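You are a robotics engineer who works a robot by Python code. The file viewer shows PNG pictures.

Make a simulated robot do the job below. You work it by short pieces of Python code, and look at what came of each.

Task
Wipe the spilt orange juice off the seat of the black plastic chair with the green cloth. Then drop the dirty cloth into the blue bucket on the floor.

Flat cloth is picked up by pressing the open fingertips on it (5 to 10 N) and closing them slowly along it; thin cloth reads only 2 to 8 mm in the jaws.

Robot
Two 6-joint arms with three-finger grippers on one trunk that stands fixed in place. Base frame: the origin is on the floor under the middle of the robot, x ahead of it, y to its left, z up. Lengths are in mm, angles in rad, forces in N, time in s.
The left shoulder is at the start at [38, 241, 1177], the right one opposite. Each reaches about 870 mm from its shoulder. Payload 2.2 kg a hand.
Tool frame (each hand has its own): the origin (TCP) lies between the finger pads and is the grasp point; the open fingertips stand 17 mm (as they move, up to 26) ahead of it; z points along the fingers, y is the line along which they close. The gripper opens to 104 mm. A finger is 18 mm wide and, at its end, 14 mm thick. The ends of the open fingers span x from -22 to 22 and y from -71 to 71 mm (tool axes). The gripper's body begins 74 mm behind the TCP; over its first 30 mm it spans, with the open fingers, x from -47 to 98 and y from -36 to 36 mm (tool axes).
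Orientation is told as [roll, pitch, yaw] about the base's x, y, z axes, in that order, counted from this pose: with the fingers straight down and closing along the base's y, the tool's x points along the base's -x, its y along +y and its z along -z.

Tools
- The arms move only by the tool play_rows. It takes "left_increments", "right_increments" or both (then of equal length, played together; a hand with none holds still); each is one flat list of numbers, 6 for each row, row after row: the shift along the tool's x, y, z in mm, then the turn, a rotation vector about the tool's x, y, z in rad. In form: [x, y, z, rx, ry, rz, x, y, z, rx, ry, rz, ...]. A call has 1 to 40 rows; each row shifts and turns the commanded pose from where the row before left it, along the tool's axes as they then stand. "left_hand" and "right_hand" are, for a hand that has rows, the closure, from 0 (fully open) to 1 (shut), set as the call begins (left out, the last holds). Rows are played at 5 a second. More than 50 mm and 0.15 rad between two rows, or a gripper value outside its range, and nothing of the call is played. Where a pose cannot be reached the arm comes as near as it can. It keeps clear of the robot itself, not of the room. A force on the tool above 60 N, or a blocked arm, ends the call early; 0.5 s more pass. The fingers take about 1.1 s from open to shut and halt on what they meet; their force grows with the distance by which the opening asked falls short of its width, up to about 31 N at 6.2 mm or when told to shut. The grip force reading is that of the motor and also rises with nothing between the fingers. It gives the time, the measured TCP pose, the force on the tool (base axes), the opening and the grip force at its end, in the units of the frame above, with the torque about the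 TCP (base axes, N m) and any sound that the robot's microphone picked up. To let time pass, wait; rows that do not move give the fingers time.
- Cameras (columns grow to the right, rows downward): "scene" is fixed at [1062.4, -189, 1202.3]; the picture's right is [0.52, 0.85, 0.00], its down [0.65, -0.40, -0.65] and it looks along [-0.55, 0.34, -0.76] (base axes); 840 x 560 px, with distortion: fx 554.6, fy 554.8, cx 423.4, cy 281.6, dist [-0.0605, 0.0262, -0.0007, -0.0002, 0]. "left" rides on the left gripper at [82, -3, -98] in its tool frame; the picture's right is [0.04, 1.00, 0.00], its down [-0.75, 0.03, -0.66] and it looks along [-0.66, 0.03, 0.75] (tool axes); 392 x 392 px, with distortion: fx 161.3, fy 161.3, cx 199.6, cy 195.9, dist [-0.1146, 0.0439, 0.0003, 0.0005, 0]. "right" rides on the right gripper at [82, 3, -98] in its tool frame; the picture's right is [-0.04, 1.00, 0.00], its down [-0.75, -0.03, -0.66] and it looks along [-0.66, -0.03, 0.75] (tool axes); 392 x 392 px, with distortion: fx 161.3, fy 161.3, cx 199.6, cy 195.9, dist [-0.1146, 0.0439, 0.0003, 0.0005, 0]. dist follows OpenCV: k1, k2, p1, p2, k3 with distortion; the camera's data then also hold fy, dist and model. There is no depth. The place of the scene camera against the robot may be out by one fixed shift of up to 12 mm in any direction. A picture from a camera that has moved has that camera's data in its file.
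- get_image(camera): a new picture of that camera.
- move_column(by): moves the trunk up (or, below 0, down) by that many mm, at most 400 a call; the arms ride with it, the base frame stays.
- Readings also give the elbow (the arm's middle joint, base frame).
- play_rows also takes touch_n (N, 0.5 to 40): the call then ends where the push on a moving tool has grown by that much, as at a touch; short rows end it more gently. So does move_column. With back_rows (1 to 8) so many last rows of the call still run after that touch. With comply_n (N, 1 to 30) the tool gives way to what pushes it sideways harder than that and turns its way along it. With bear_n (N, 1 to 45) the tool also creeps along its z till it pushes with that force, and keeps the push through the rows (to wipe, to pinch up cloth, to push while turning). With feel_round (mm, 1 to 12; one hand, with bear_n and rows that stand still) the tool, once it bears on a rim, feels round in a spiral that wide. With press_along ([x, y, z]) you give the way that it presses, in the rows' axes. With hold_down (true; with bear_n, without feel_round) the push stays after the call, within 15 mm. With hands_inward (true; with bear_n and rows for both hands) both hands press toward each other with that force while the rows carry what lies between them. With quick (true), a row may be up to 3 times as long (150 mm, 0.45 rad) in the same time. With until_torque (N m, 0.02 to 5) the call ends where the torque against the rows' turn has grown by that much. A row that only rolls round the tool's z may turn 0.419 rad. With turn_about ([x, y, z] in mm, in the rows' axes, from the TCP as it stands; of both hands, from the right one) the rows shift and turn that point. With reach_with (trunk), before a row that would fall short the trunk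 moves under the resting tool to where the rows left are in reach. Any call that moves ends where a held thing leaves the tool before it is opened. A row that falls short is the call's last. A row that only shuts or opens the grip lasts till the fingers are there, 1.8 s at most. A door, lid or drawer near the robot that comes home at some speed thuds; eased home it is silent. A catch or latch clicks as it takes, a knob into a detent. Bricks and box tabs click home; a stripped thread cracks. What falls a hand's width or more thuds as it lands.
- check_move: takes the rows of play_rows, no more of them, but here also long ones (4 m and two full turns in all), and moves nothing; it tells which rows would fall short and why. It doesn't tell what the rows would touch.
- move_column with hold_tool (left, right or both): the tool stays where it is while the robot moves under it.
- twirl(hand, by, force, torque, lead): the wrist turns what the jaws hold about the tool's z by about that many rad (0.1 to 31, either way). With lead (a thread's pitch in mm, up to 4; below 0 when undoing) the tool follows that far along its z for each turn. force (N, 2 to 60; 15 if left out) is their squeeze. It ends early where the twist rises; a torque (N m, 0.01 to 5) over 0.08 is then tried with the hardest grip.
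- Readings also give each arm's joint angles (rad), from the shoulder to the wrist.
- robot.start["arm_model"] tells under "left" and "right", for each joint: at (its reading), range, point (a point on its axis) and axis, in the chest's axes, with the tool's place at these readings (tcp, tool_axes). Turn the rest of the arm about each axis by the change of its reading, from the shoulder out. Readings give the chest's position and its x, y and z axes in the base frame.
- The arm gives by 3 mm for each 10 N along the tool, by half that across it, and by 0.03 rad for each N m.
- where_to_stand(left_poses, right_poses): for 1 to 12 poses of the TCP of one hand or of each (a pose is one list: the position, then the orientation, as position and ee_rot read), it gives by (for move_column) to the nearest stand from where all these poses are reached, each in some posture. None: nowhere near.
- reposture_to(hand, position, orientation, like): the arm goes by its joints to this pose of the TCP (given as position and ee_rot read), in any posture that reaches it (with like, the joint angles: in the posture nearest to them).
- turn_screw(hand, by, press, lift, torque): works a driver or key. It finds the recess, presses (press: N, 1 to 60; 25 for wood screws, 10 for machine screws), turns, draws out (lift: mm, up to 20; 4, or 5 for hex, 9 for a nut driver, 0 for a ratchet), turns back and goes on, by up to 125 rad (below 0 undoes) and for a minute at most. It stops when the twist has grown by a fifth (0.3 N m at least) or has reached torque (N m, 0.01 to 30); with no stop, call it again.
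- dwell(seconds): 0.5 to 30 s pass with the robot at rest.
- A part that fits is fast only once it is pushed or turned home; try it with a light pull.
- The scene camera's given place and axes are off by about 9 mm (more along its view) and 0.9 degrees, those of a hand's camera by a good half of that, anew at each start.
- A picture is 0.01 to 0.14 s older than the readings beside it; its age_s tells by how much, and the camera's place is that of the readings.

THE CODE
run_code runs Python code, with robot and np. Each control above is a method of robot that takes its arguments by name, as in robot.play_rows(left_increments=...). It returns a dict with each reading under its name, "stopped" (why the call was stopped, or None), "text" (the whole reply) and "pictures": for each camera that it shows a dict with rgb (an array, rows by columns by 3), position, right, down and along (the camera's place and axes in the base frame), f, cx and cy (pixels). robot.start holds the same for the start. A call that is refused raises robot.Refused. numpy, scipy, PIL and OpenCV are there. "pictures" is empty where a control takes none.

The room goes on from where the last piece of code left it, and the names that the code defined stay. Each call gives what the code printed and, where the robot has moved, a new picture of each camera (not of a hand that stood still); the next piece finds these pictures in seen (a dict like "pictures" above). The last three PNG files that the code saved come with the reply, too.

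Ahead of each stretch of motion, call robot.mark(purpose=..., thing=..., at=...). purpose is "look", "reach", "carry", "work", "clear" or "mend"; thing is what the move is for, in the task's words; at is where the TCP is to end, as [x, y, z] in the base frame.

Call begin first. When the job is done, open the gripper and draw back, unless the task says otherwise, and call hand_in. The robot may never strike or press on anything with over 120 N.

Request:
begin()

```text
The code runs in /workdir/runs/start0.
clock: 0.0
left_position: [283.3, 260.5, 705.0]
left_ee_rot: [-0.001, 0.0, -0.001]
left_ft_force: [-0.6, 0.0, -0.1]
left_ft_torque: [-0.02, 0.02, 0.04]
left_width: 104.0
left_gripper_force: 0.1
left_joint angles: [-0.204, 0.093, 0.0, 2.189, 0.094, -1.913, 0.058]
left_elbow: [-26.0, 273.1, 838.7]
right_position: [401.9, -241.4, 724.1]
right_ee_rot: [-0.001, -0.002, 0.0]
right_ft_force: [0.0, -0.8, -0.5]
right_ft_torque: [0.01, 0.0, -0.04]
right_width: 104.0
right_gripper_force: 0.0
right_joint angles: [0.159, 0.003, 0.0, 1.895, 0.003, -1.983, 0.002]
right_elbow: [100.8, -240.6, 836.7]
trunk travel left (down, up): [-370.0, 372.0]
chest position: [19.1, 1.0, 1178.9]
chest axes: [[0.9974, 0.0, -0.0714], [0.0, 1.0, 0.0], [0.0714, 0.0, 0.9974]]
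at 0 s; pictures: scene, right, left
```

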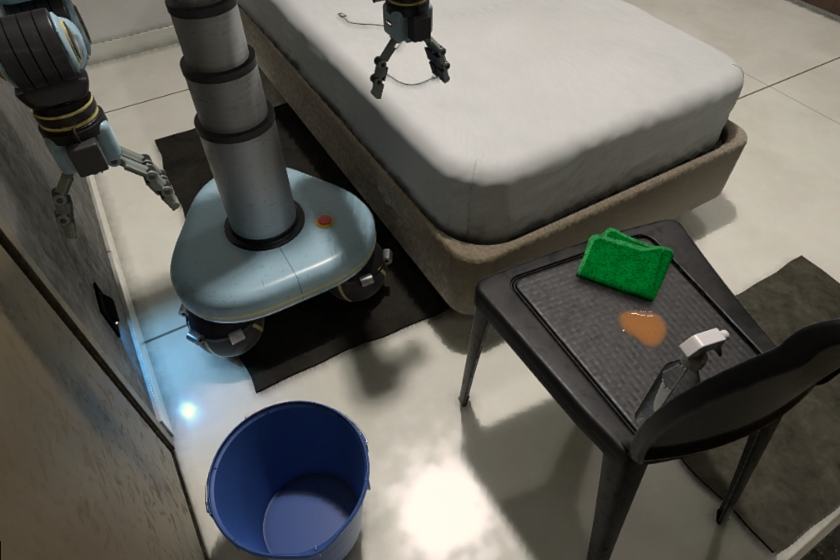

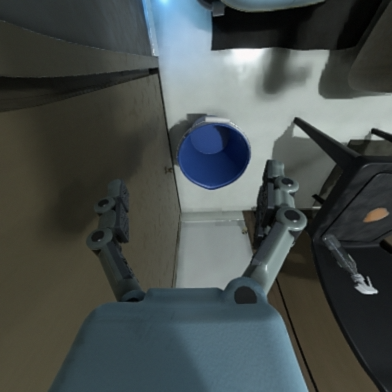

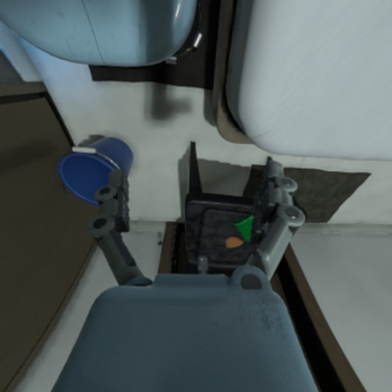

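```python
from PIL import Image
import cv2
st=robot.start
print(st.keys())
for k,p in st['pictures'].items():
    print(k,{a:(b if a!='rgb' else b.shape) for a,b in p.items()})
print(st['arm_model'])
def save(im,name,box=None,s=3):
    I=Image.fromarray(im)
    if box: I=I.crop(box)
    I=I.resize((I.width*s,I.height*s),Image.BICUBIC); I.save(name)
P0=st['pictures']
save(P0['scene']['rgb'],'a.png',(460,190,840,480),3)
save(P0['left']['rgb'],'b.png',None,3)
save(P0['right']['rgb'],'c.png',None,3)
```

```text
dict_keys(['stopped', 'text', 'clock', 'left_position', 'left_ee_rot', 'left_ft_force', 'left_ft_torque', 'left_width', 'left_gripper_force', 'left_joint angles', 'left_elbow', 'right_position', 'right_ee_rot', 'right_ft_force', 'right_ft_torque', 'right_width', 'right_gripper_force', 'right_joint angles', 'right_elbow', 'trunk travel left (down, up)', 'chest position', 'chest axes', 'pictures', 'arm_model'])
scene {'position': array([1062.4, -189. , 1202.3]), 'right': array([0.5208, 0.8537, 0.    ]), 'down': array([ 0.6521, -0.3978, -0.6454]), 'along': array([-0.551 ,  0.3361, -0.7639]), 'f': 554.6, 'cx': 423.4, 'cy': 281.6, 'fy': 554.8, 'dist': array([-0.0605,  0.0262, -0.0007, -0.0002,  0.    ]), 'model': 'radial', 'age_s': 0.049, 'rgb': (560, 840, 3)}
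right {'position': array([ 318.6, -238.4,  822.3]), 'right': array([ 4.170e-02,  9.991e-01, -9.000e-04]), 'down': array([ 0.7546, -0.0309,  0.6555]), 'along': array([ 0.6549, -0.0279, -0.7552]), 'f': 161.3, 'cx': 199.6, 'cy': 195.9, 'fy': 161.3, 'dist': array([-0.1146,  0.0439,  0.0003,  0.0005,  0.    ]), 'model': 'radial', 'age_s': 0.036, 'rgb': (392, 392, 3)}
left {'position': array([201.2, 256.8, 802.1]), 'right': array([-0.0416,  0.9991, -0.0014]), 'down': array([0.7535, 0.0323, 0.6567]), 'along': array([ 0.6562,  0.0263, -0.7541]), 'f': 161.3, 'cx': 199.6, 'cy': 195.9, 'fy': 161.3, 'dist': array([-0.1146,  0.0439,  0.0003,  0.0005,  0.    ]), 'model': 'radial', 'age_s': 0.032, 'rgb': (392, 392, 3)}
{'left': {'at': [-0.20351, 0.09303, 0.0, 2.18952, 0.09495, -1.91236, 0.05725], 'range': [[-1.15192, 2.96706], [-0.40143, 2.56563], [0.0, 0.0], [0.03491, 2.51327], [-2.86234, 2.86234], [-2.00713, 2.00713], [-3.00197, 3.00197]], 'point': [[19.7, 170.2, 0.2], [19.7, 241.2, 0.2], [-1.0, 250.7, -100.2], [-19.5, 273.1, -340.6], [85.5, 269.9, -327.6], [282.5, 258.3, -241.2], [286.4, 258.3, -296.1]], 'axis': [[0.0, -1.0, 0.0], [0.9794, 0.0, -0.2018], [0.0, 0.0, 0.0], [-0.0188, -0.9957, -0.0911], [-0.9144, 0.0539, -0.4012], [-0.057, -0.9984, -0.0042], [-0.0714, -0.0001, 0.9975]], 'slides': [False, False, False, False, False, False, False], 'tcp': [297.7, 258.3, -452.8], 'tool_axes': [[-0.9975, 0.0, -0.0714], [0.0, 1.0, 0.0001], [0.0714, 0.0001, -0.9975]]}, 'right': {'at': [0.1583, 0.00384, 0.0, 1.89595, 0.00401, -1.98322, 0.0014], 'range': [[-1.15192, 2.96706], [-0.40143, 2.56563], [0.0, 0.0], [0.03491, 2.51327], [-2.86234, 2.86234], [-2.00713, 2.00713], [-3.00197, 3.00197]], 'point': [[19.7, -170.2, 0.2], [19.7, -241.2, 0.2], [35.9, -241.6, -101.4], [103.9, -242.5, -333.9], [207.8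, -242.5, -313.7], [398.5, -242.2, -213.5], [402.4, -242.2, -268.3]], 'axis': [[0.0, -1.0, 0.0], [-0.9875, 0.0, -0.1578], [0.0, 0.0, 0.0], [-0.0006, -1.0, 0.0037], [0.8853, 0.0012, 0.4651], [0.0013, -1.0, 0.0001], [0.0712, 0.0, -0.9975]], 'slides': [False, False, False, False, False, False, False], 'tcp': [413.6, -242.2, -425.1], 'tool_axes': [[-0.9975, 0.0, -0.0712], [0.0, 1.0, 0.0], [0.0712, 0.0, -0.9975]]}}
at 0 s; pictures: a.png, b.png, c.png
```

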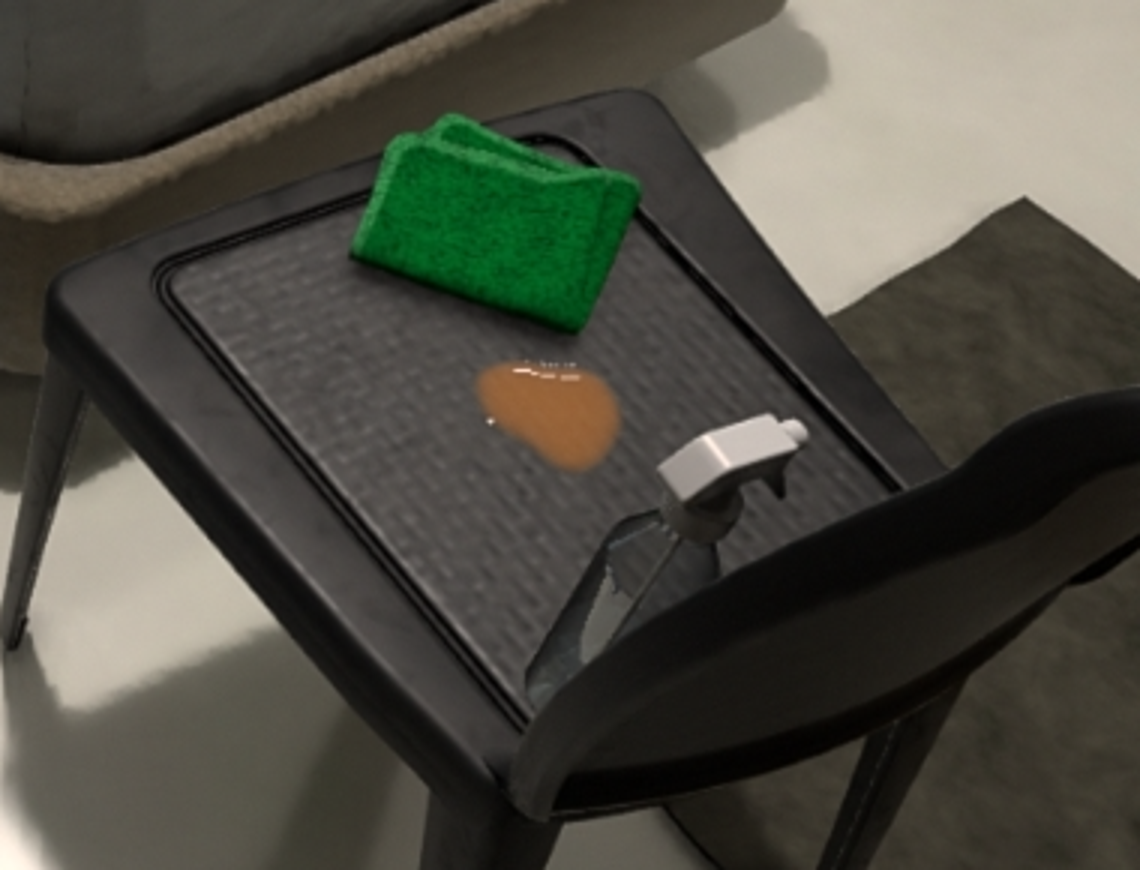

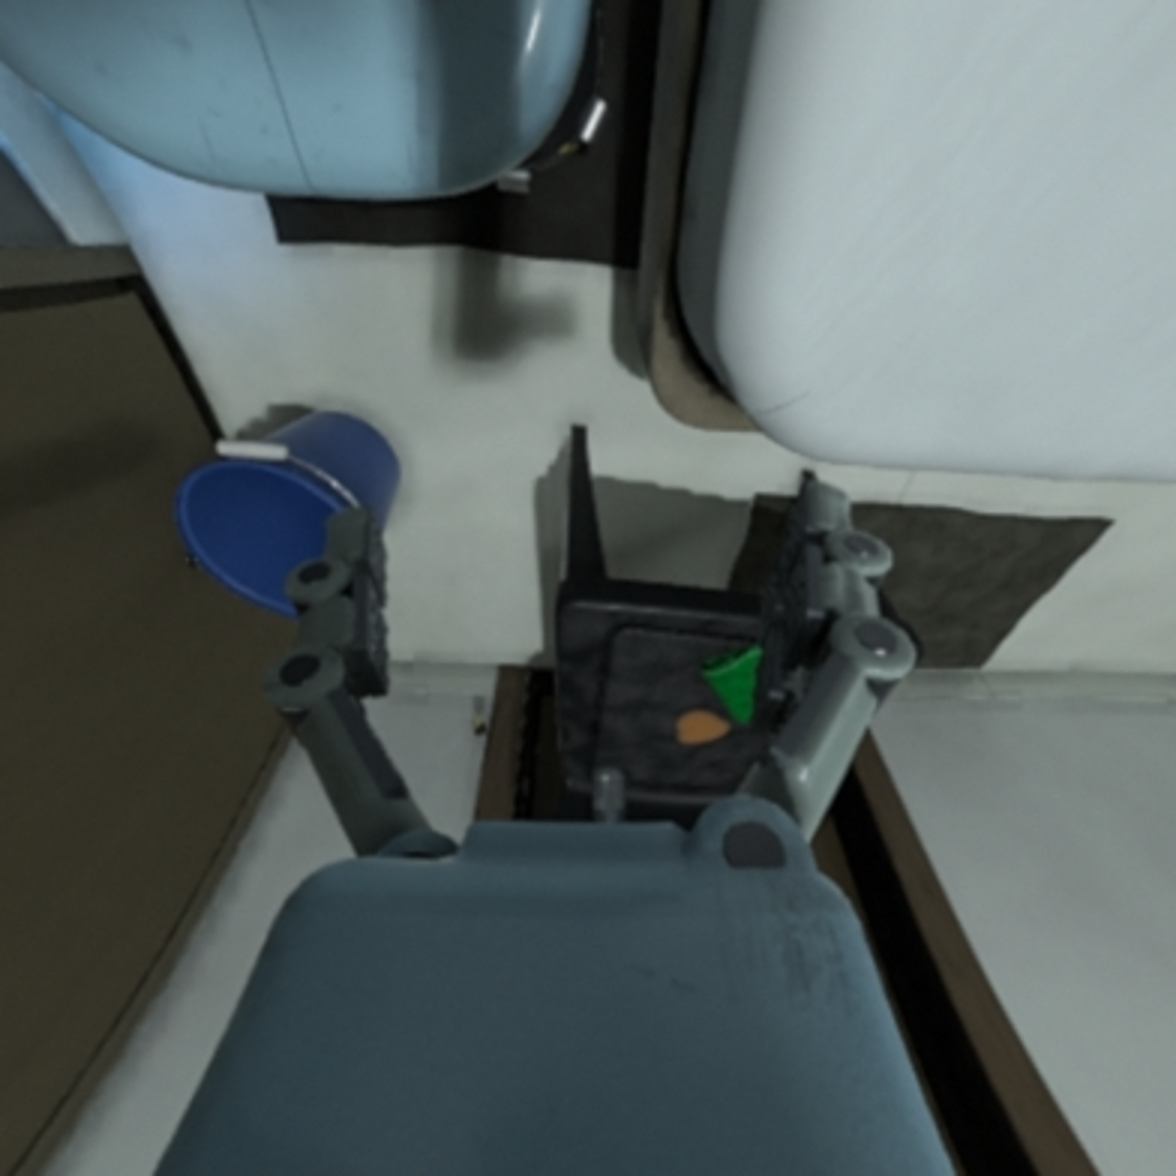

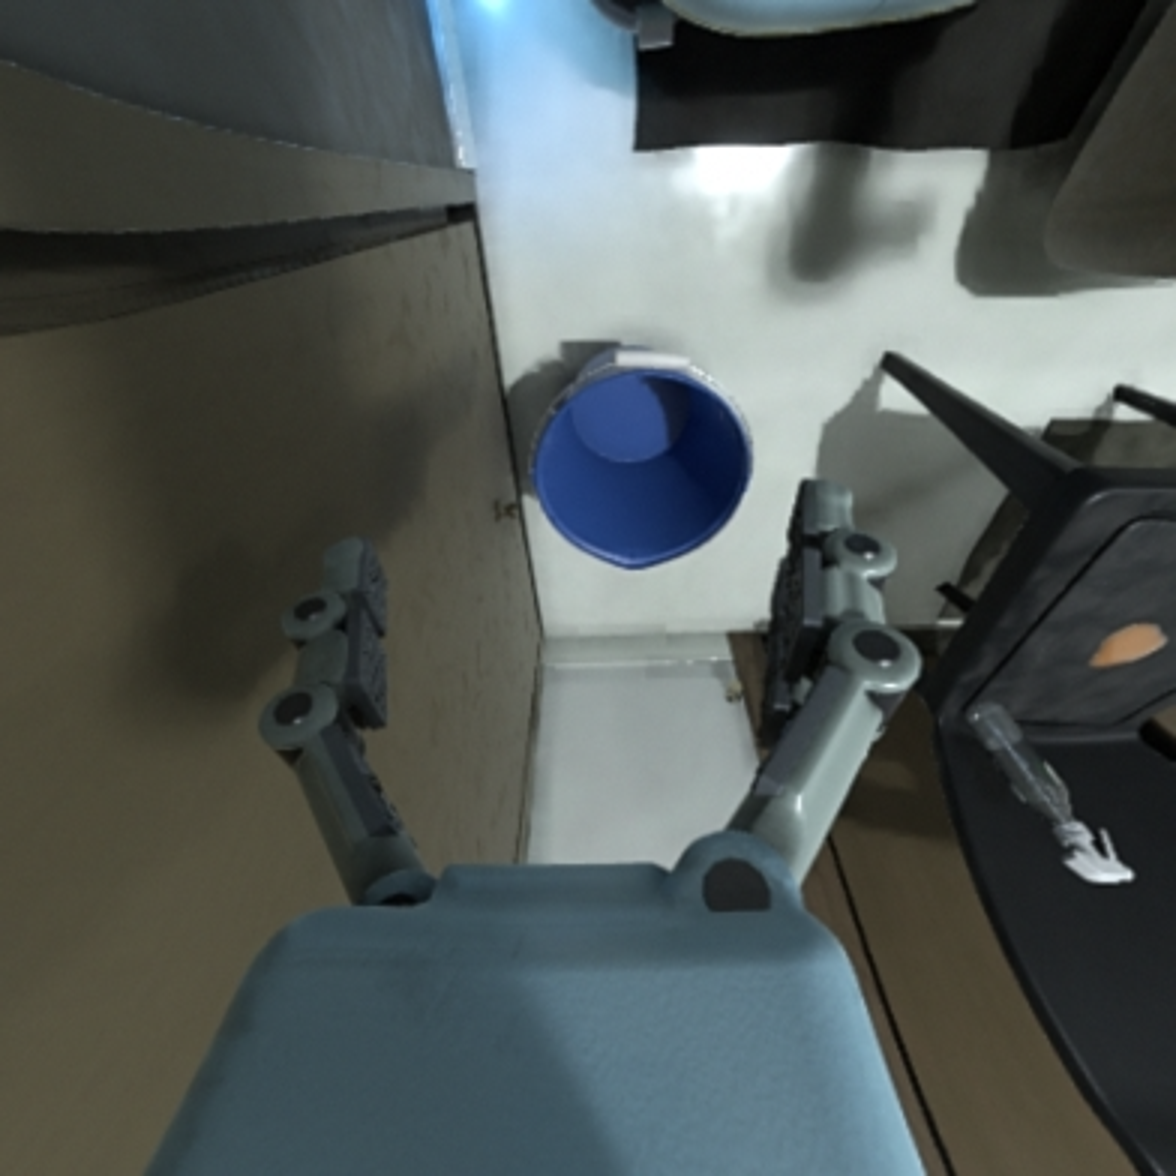

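```python
def ray(p,u,v):
    K=np.array([[p['f'],0,p['cx']],[0,p.get('fy',p['f']),p['cy']],[0,0,1.]])
    x=cv2.undistortPointsIter(np.array([[[u,v]]],float),K,np.array(p['dist'],float),None,None,(3,100,1e-9))[0,0]
    d=np.array(p['right'])*x[0]+np.array(p['down'])*x[1]+np.array(p['along'])
    return np.array(p['position'],float),d/np.linalg.norm(d)
def onz(p,u,v,z):
    o,d=ray(p,u,v); return o+d*(z-o[2])/d[2]
def tri(*obs):
    A=np.zeros((3,3));b=np.zeros(3);R=[ray(*o) for o in obs]
    for o,d in R:
        M=np.eye(3)-np.outer(d,d);A+=M;b+=M@o
    x=np.linalg.solve(A,b)
    return x.round(1),[round(float(np.linalg.norm(np.cross(x-o,d))),1) for o,d in R]
def proj(p,X):
    X=np.atleast_2d(np.array(X,float))-np.array(p['position'])
    c=np.stack([X@np.array(p['right']),X@np.array(p['down']),X@np.array(p['along'])],1)
    K=np.array([[p['f'],0,p['cx']],[0,p.get('fy',p['f']),p['cy']],[0,0,1.]])
    return cv2.projectPoints(c,np.zeros(3),np.zeros(3),K,np.array(p['dist'],float))[0][:,0]
S,L,Rr=P0['scene'],P0['left'],P0['right']
def orange(im):
    im=im.astype(int); return (im[...,0]>110)&(im[...,0]-im[...,2]>55)&(im[...,0]-im[...,1]>25)
for p in (S,L,Rr):
    m=orange(p['rgb']).astype(np.uint8); n,l,s,c=cv2.connectedComponentsWithStats(m); print([(s[i].tolist(),c[i].round(1).tolist()) for i in range(1,n) if s[i,4]>15])
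save(S['rgb'],'a.png',(560,210,700,360),7)
save(L['rgb'],'b.png',(170,170,290,290),8)
save(Rr['rgb'],'c.png',(280,130,392,310),6)
```

```text
[([620, 312, 45, 34, 1065], [643.7, 326.4])]
[([229, 239, 10, 7, 51], [233.0, 242.3])]
[([366, 210, 19, 11, 125], [375.2, 214.8])]
at 0 s; pictures: a.png, b.png, c.png
```

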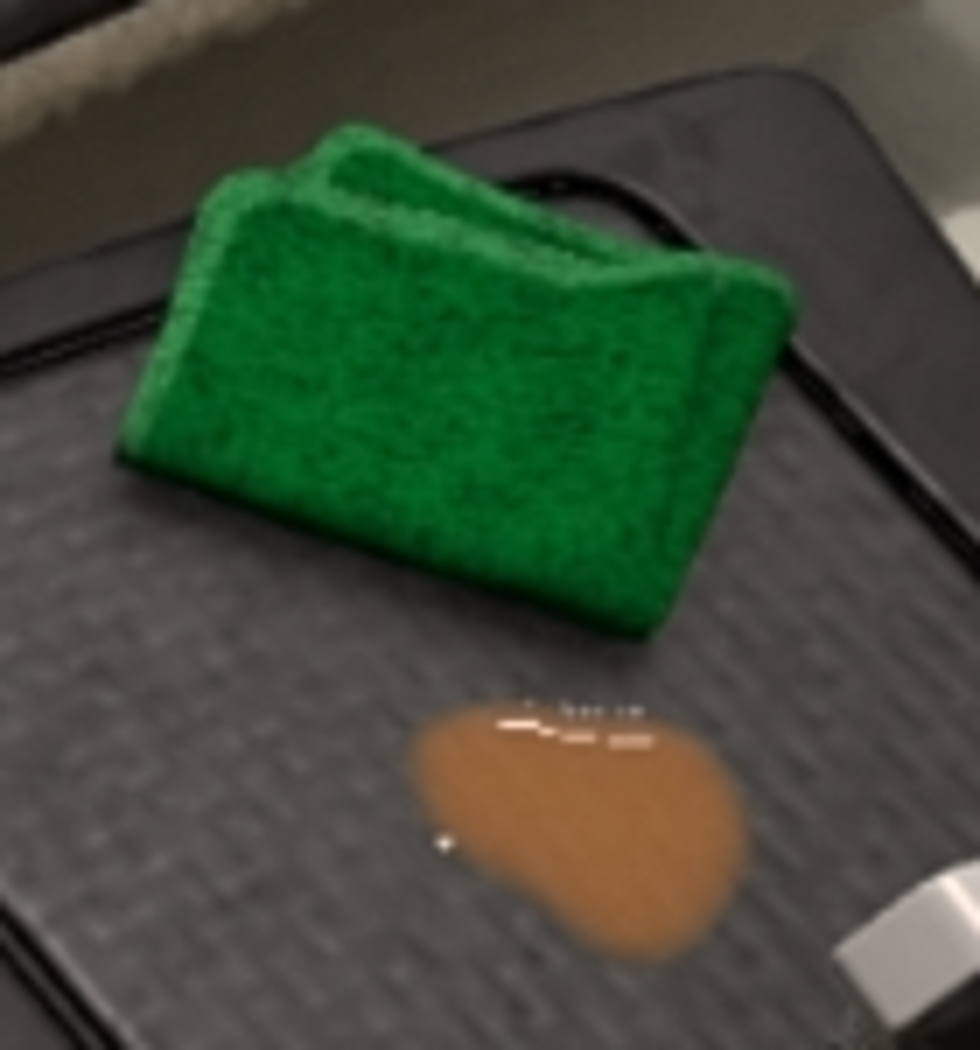

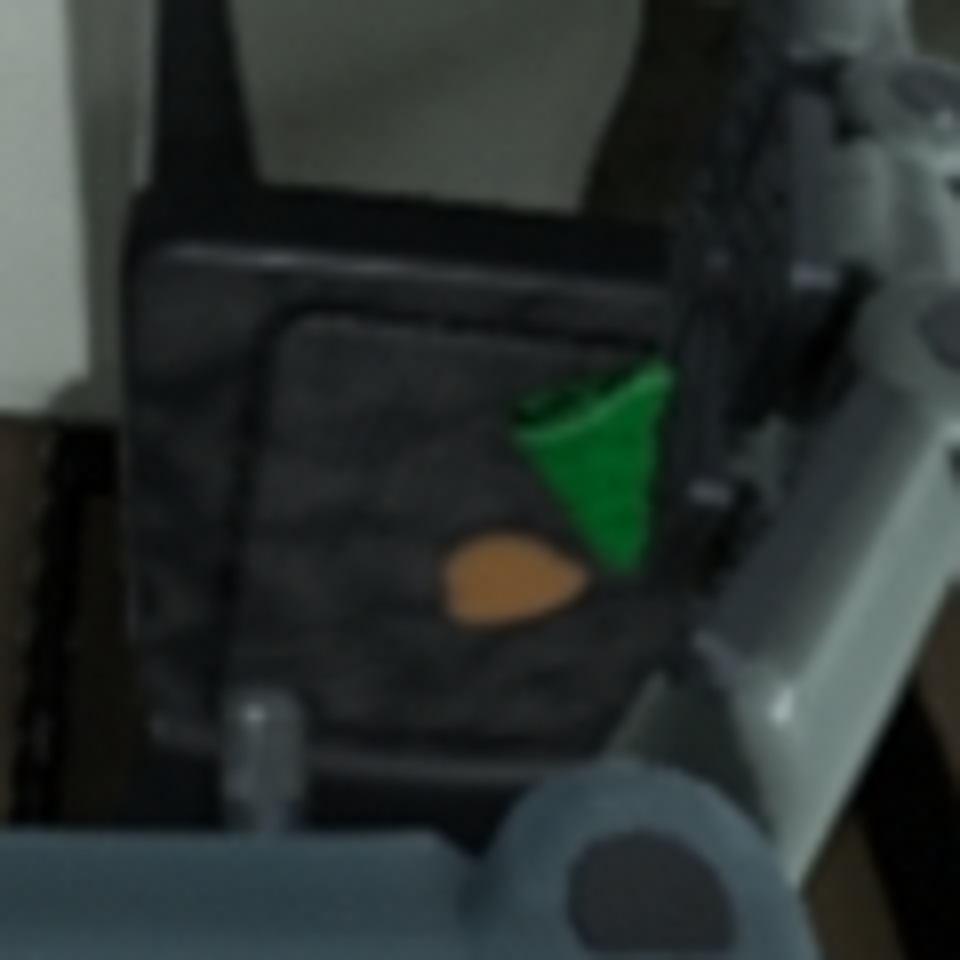

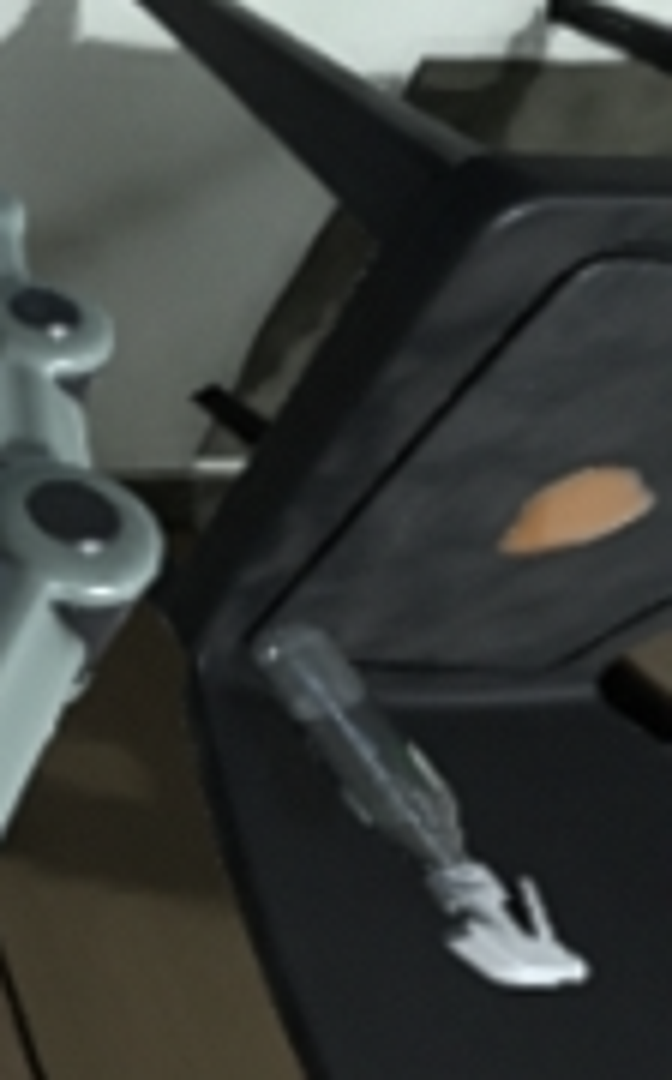

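```python
print('spill',tri((S,643.7,326.8),(L,233.8,242.3),(Rr,375.6,214.8)))
print('spill SL',tri((S,643.7,326.8),(L,233.8,242.3)), 'LR',tri((L,233.8,242.3),(Rr,375.6,214.8)),'SR',tri((S,643.7,326.8),(Rr,375.6,214.8)))
sc=lambda x,y:(S,560+x/7-.43,210+y/7-.43)
lc=lambda x,y:(L,170+x/8-.44,170+y/8-.44)
rc=lambda x,y:(Rr,280+x/6-.42,130+y/6-.42)
s3=lambda x,y:(S,460+x/3-.33,190+y/3-.33)
print('cloth A',tri(sc(120,450),lc(515,437)))
print('cloth B',tri(sc(655,630),lc(622,575)))
print('cloth D',tri(sc(225,180),lc(665,370)))
print('groove corner',tri(s3(160,275),lc(285,318),rc(590,258)))
print('leg foot',tri((S,463,404),(L,579/3,428/3),(Rr,887/3,356/3)))
print('nozzle',tri(s3(802,432),rc(585,970)))
print('bottle neck',tri(s3(700,520),rc(465,885)))
print('bottle base',tri(s3(560,690),rc(290,650),lc(265,705)))
for z in (440,455,470):
    print(z,[onz(*sc(*q),z).round(0)[:2].tolist() for q in [(120,450),(655,630),(795,285),(350,125),(225,180)]])
```

```text
spill (array([786. , 427.1, 425.2]), [2.3, 2.9, 4.4])
spill SL (array([787.1, 426.6, 422.2]), [0.7, 0.7]) LR (array([780.3, 424.1, 429.4]), [2.8, 2.8]) SR (array([786.7, 427.8, 426.6]), [3.2, 3.2])
cloth A (array([643. , 395.8, 440.4]), [0.6, 0.6])
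cloth B (array([758.2, 474.8, 435.9]), [0.2, 0.2])
cloth D (array([593.7, 459.4, 453.2]), [12.6, 12.6])
groove corner (array([586.9, 292.6, 428.2]), [1.8, 2.3, 2.8])
leg foot (array([553.5, 238. , -34.8]), [6.5, 4.7, 8.8])
nozzle (array([926.3, 338.2, 643.9]), [3.2, 3.2])
bottle neck (array([922.2, 304.7, 601.5]), [5.2, 5.2])
bottle base (array([916.7, 300. , 432.4]), [3.7, 7.7, 5.6])
440 [[643.0, 395.0], [760.0, 472.0], [695.0, 595.0], [585.0, 533.0], [583.0, 488.0]]
455 [[651.0, 384.0], [766.0, 459.0], [702.0, 580.0], [594.0, 519.0], [592.0, 474.0]]
470 [[659.0, 372.0], [772.0, 446.0], [709.0, 564.0], [603.0, 505.0], [601.0, 461.0]]
at 0 s; pictures: none, as the robot has not moved
```

```python
def wts(poses,hand='left'):
    try:
        r=robot.where_to_stand(**{hand+'_poses':poses}); return r
    except robot.Refused as e: return str(e)
for pos in ([675,480,450],[786,427,450],[840,410,450]):
    for pitch in (0,-0.3,-0.6):
        r=wts([pos+[0,pitch,0]]); print(pos,pitch,r['text'] if isinstance(r,dict) else r)
print(r)
save(S['rgb'],'a.png',(180,360,420,560),5)
save(Rr['rgb'],'b.png',(160,100,270,200),9)
save(S['rgb'],'c.png',(0,0,500,280),3)
```

```text
[675, 480, 450] 0 by: None
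[675, 480, 450] -0.3 by: -300.0
[675, 480, 450] -0.6 by: -300.0
[786, 427, 450] 0 by: None
[786, 427, 450] -0.3 by: None
[786, 427, 450] -0.6 by: None
[840, 410, 450] 0 by: None
[840, 410, 450] -0.3 by: None
[840, 410, 450] -0.6 by: None
{'stopped': None, 'text': 'by: None', 'by': None, 'pictures': {}}
at 0 s; pictures: scene, a.png, b.png, c.png
```

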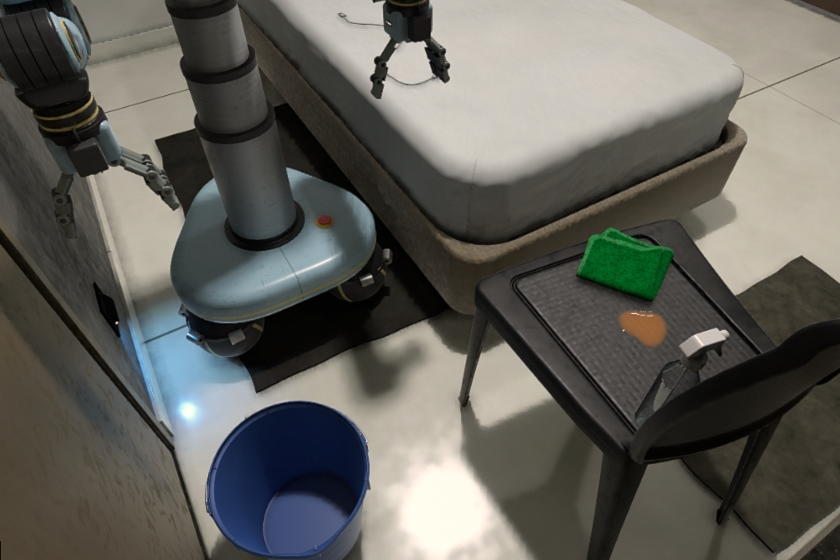

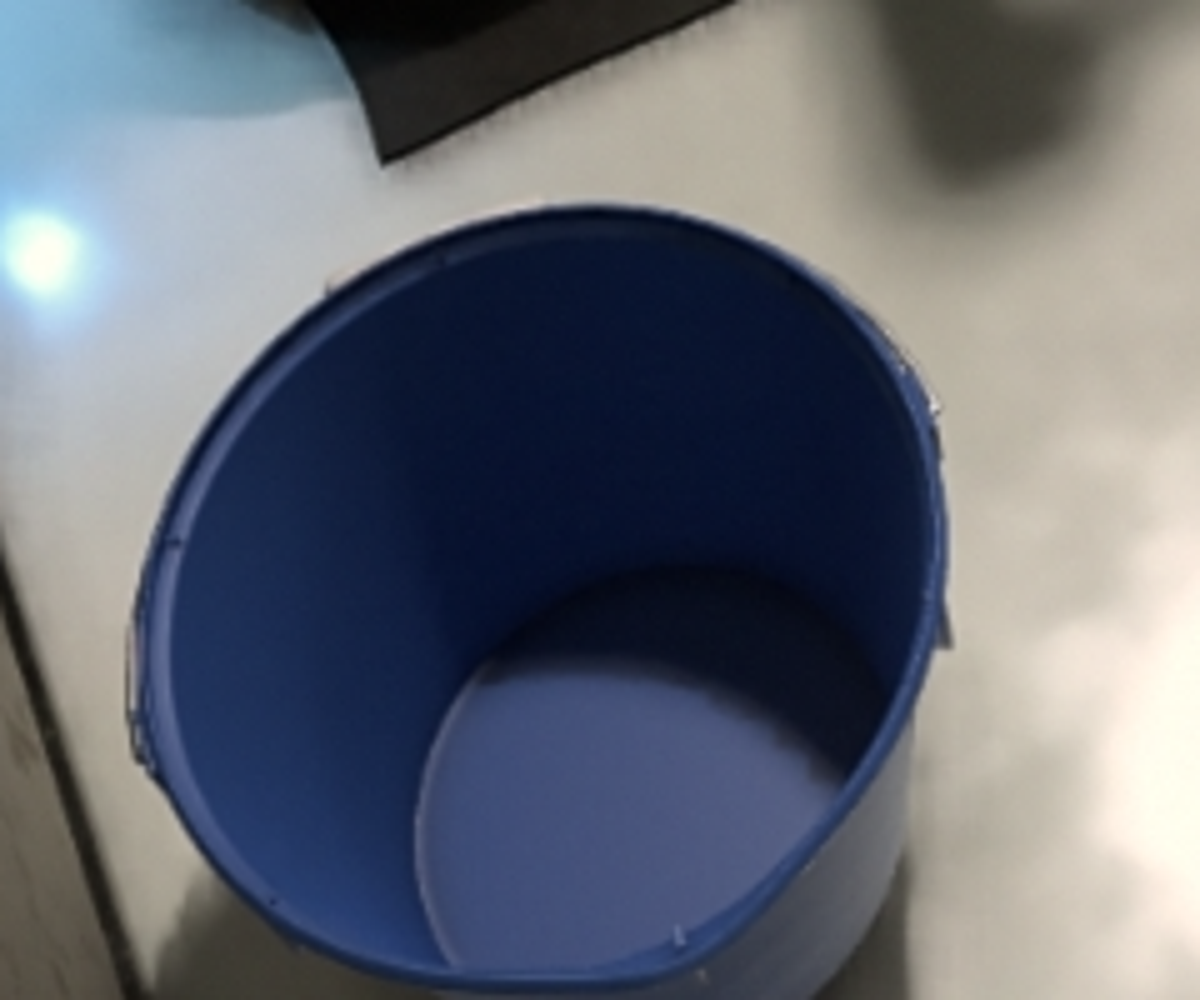

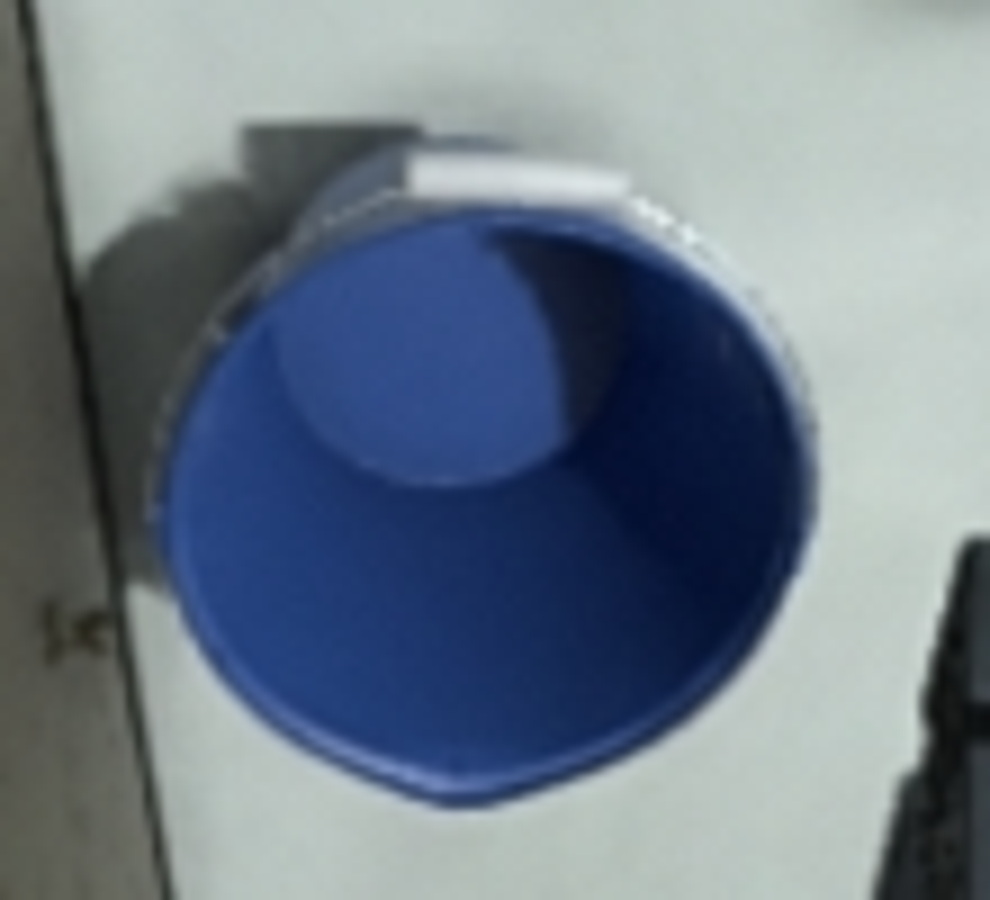

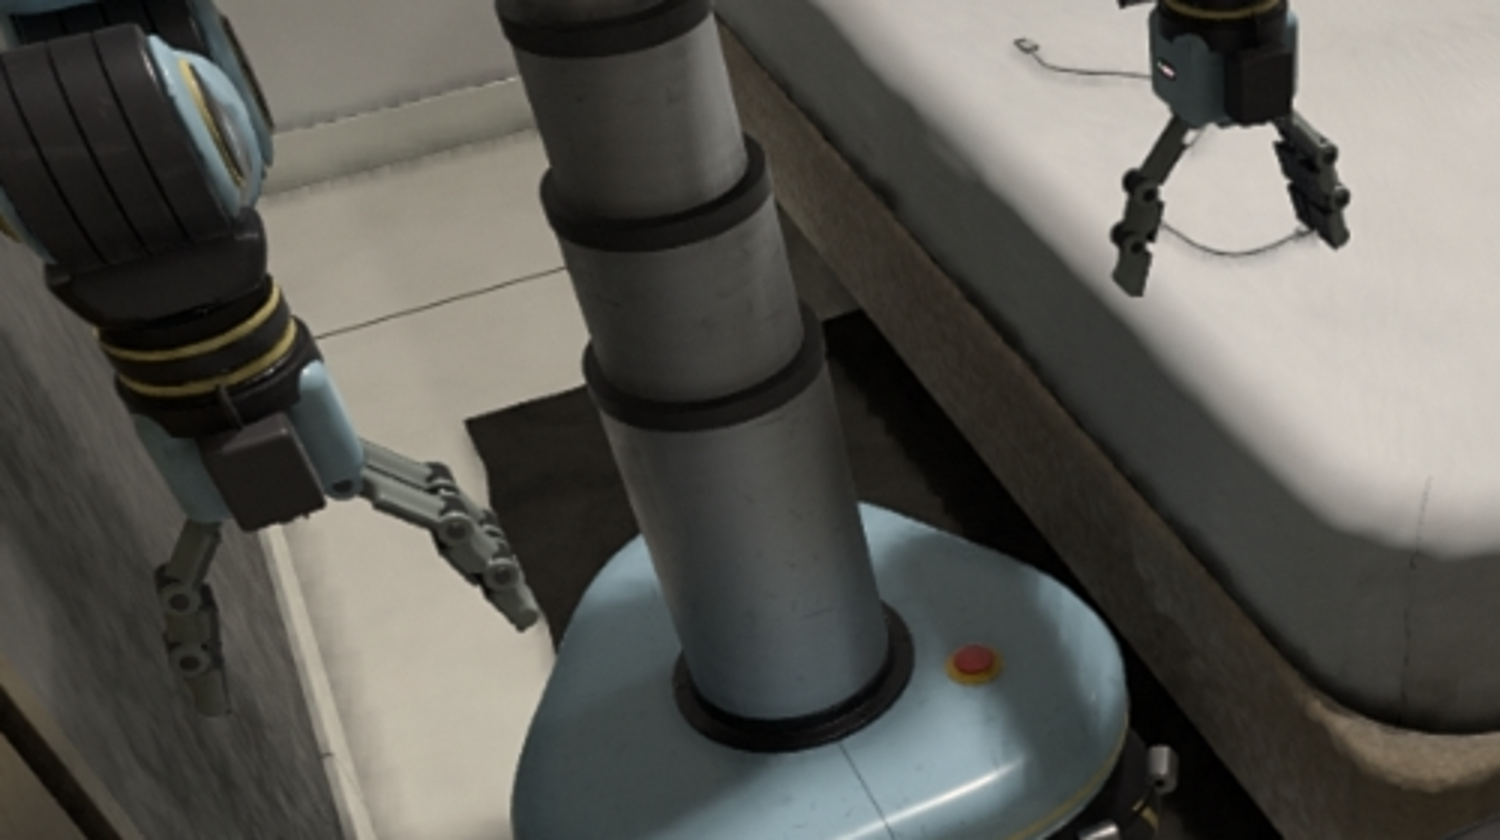

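```python
from scipy.spatial.transform import Rotation as Rot
from scipy.optimize import least_squares
for pos in ([675,480,460],[750,427,460],[786,427,460],[820,410,460],[850,410,460]):
    for yaw in (0.25,):
        out=[]
        for pitch in (0,-0.15,-0.3,-0.45,-0.6,-0.75,-0.9,-1.05,-1.2):
            r=wts([pos+[0,pitch,yaw]]); out.append((pitch,r['by'] if isinstance(r,dict) else r))
        print(pos,out)
save(S['rgb'],'a.png',(420,330,560,440),8)
save(L['rgb'],'b.png',(60,50,260,200),6)
save(Rr['rgb'],'c.png',(190,30,392,160),6)
```

```text
[675, 480, 460] [(0, None), (-0.15, -300.0), (-0.3, -300.0), (-0.45, -300.0), (-0.6, -300.0), (-0.75, -300.0), (-0.9, -300.0), (-1.05, -300.0), (-1.2, -300.0)]
[750, 427, 460] [(0, None), (-0.15, None), (-0.3, None), (-0.45, -300.0), (-0.6, -300.0), (-0.75, -300.0), (-0.9, -300.0), (-1.05, -300.0), (-1.2, -300.0)]
[786, 427, 460] [(0, None), (-0.15, None), (-0.3, None), (-0.45, None), (-0.6, -300.0), (-0.75, -300.0), (-0.9, -300.0), (-1.05, -300.0), (-1.2, -300.0)]
[820, 410, 460] [(0, None), (-0.15, None), (-0.3, None), (-0.45, None), (-0.6, None), (-0.75, None), (-0.9, -300.0), (-1.05, -300.0), (-1.2, -300.0)]
[850, 410, 460] [(0, None), (-0.15, None), (-0.3, None), (-0.45, None), (-0.6, None), (-0.75, None), (-0.9, None), (-1.05, None), (-1.2, None)]
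at 0 s; pictures: scene, a.png, b.png, c.png
```

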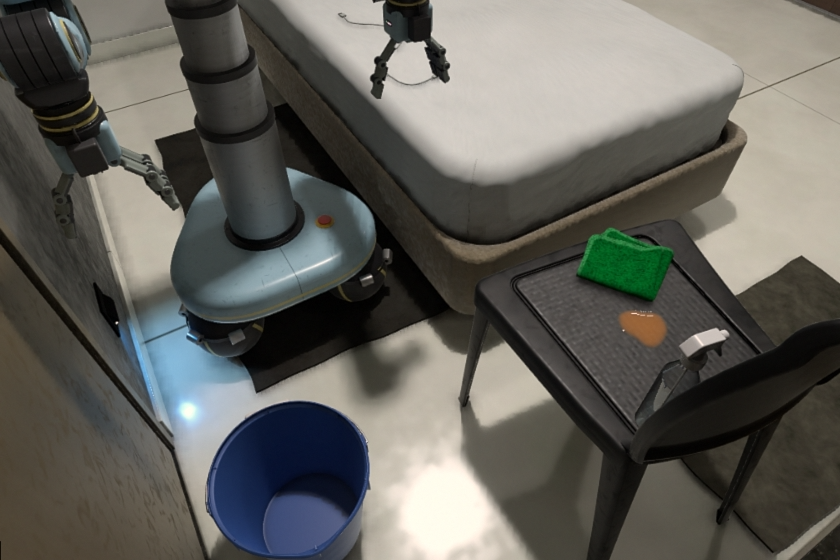

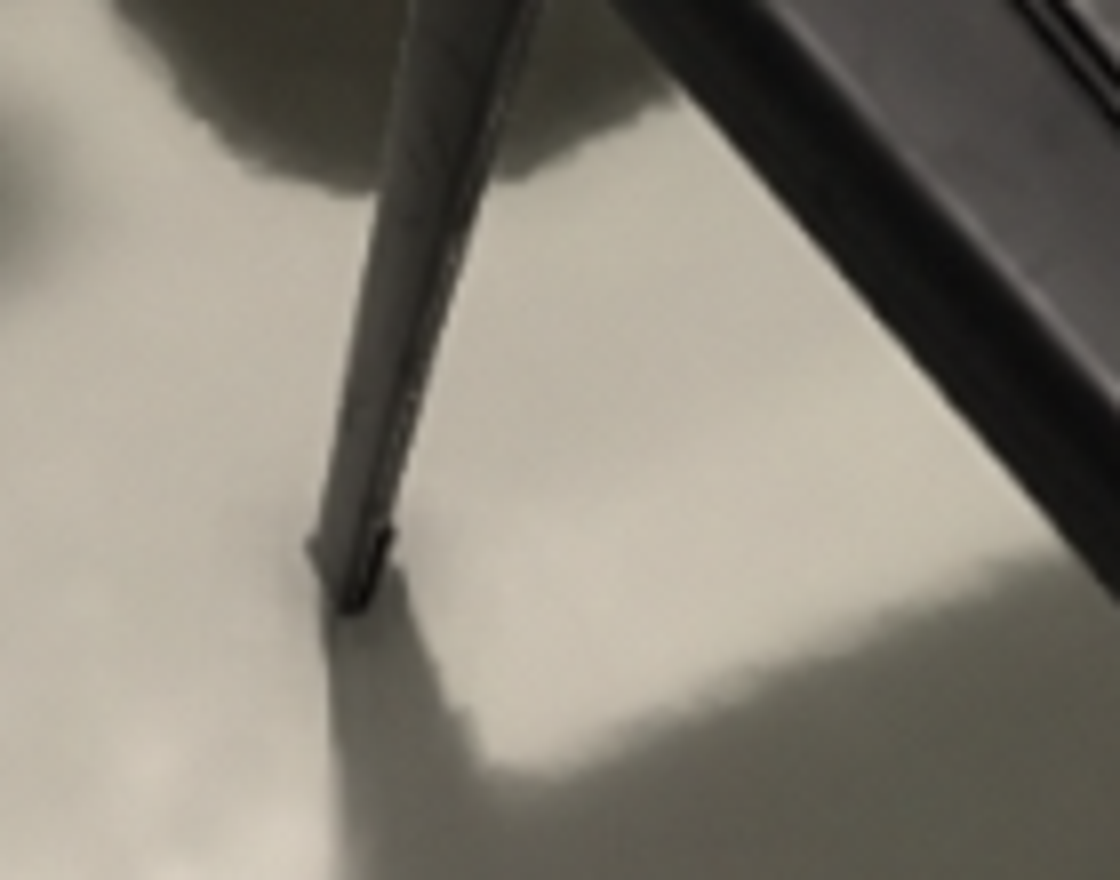

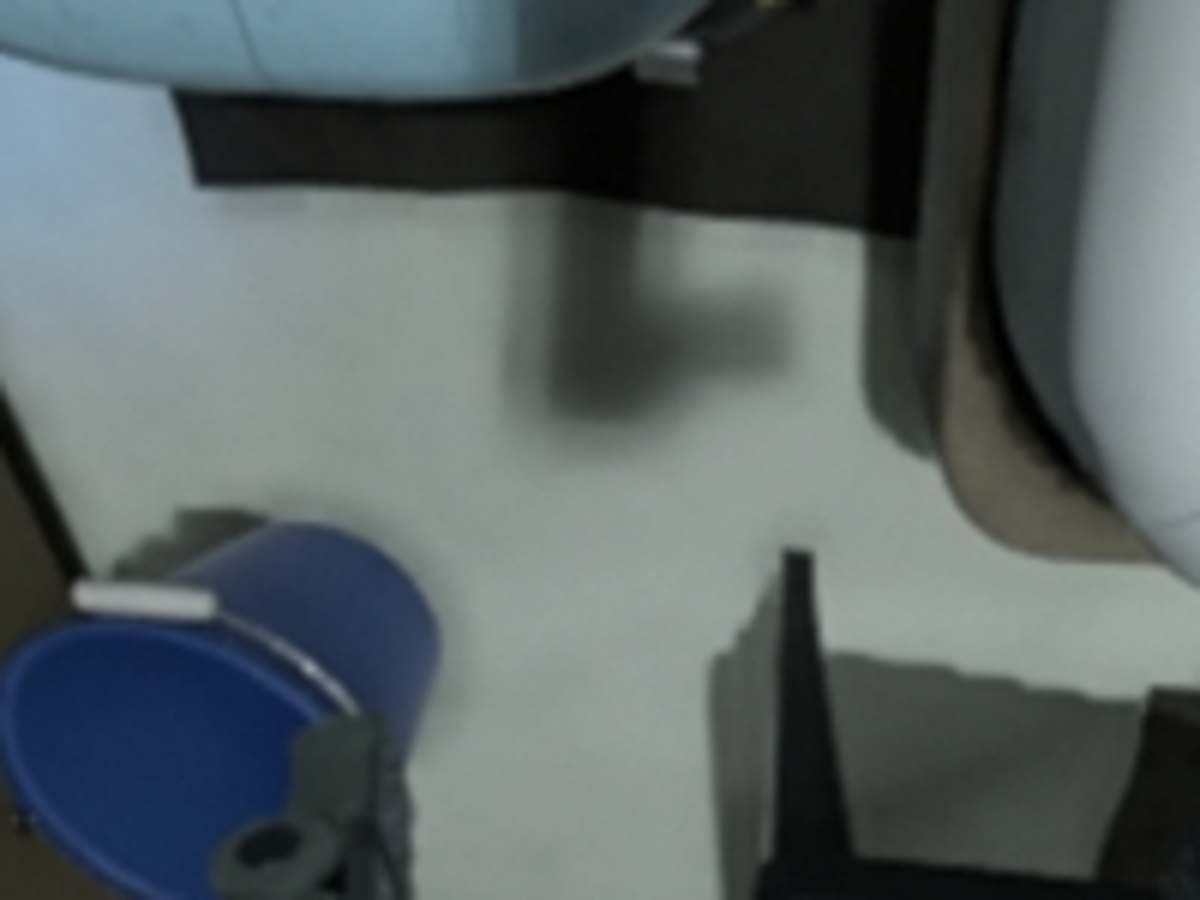

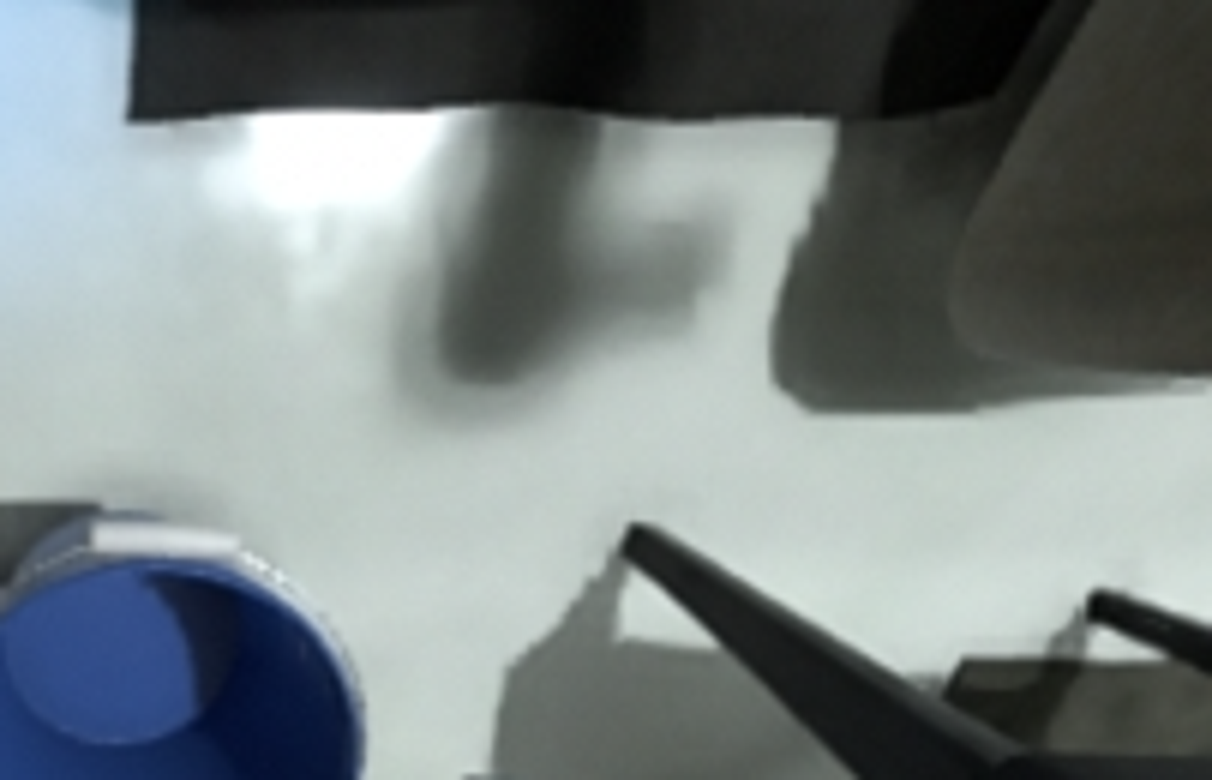

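```python
R0=np.diag([-1.,1,-1])
def Rof(rpy): return Rot.from_euler('xyz',rpy).as_matrix()@R0
def rpyof(R): return Rot.from_matrix(R@R0.T).as_euler('xyz')
pts=[]
for (y,z,pitch) in [(480,455,0),(427,455,-0.3),(427,455,-0.5),(427,455,-0.7),(240,455,-0.3),(0,455,-0.3),(240,300,-0.3),(-170,400,-0.3)]:
    lo,hi=450,900
    yaw=np.arctan2(y-242,700)
    for i in range(7):
        m=(lo+hi)/2
        r=wts([[m,y,z,0,pitch,yaw]])
        if r['by'] is None: hi=m
        else: lo=m;by=r['by']
    w=np.array([lo,y,z])-212*Rof([0,pitch,yaw])[:,2]
    pts.append(w); print(y,z,pitch,lo,by,w.round(0))
pts=np.array(pts)
f=least_squares(lambda c:np.linalg.norm(pts-[c[0],242,c[1]],axis=1)-c[2],[40,850,660]);print(f.x,f.fun)
```

```text
480 455 0 660.9375 -300.0 [661. 480. 667.]
427 455 -0.3 741.796875 -300.0 [681. 411. 658.]
427 455 -0.5 776.953125 -300.0 [679. 401. 641.]
427 455 -0.7 801.5625 -300.0 [670. 392. 617.]
240 455 -0.3 769.921875 -300.0 [707. 240. 658.]
0 455 -0.3 450 -300.0 [391.  20. 658.]
240 300 -0.3 685.546875 -300.0 [623. 240. 503.]
-170 400 -0.3 450 -300.0 [ 396. -138.  603.]
[405.58480001 900.58929787 412.77263757] [  7.24279247  -8.28075882  -3.82486857   2.59903892 -25.35095093
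 -83.5743607   40.74470831  70.44440497]
at 0 s; pictures: scene
```

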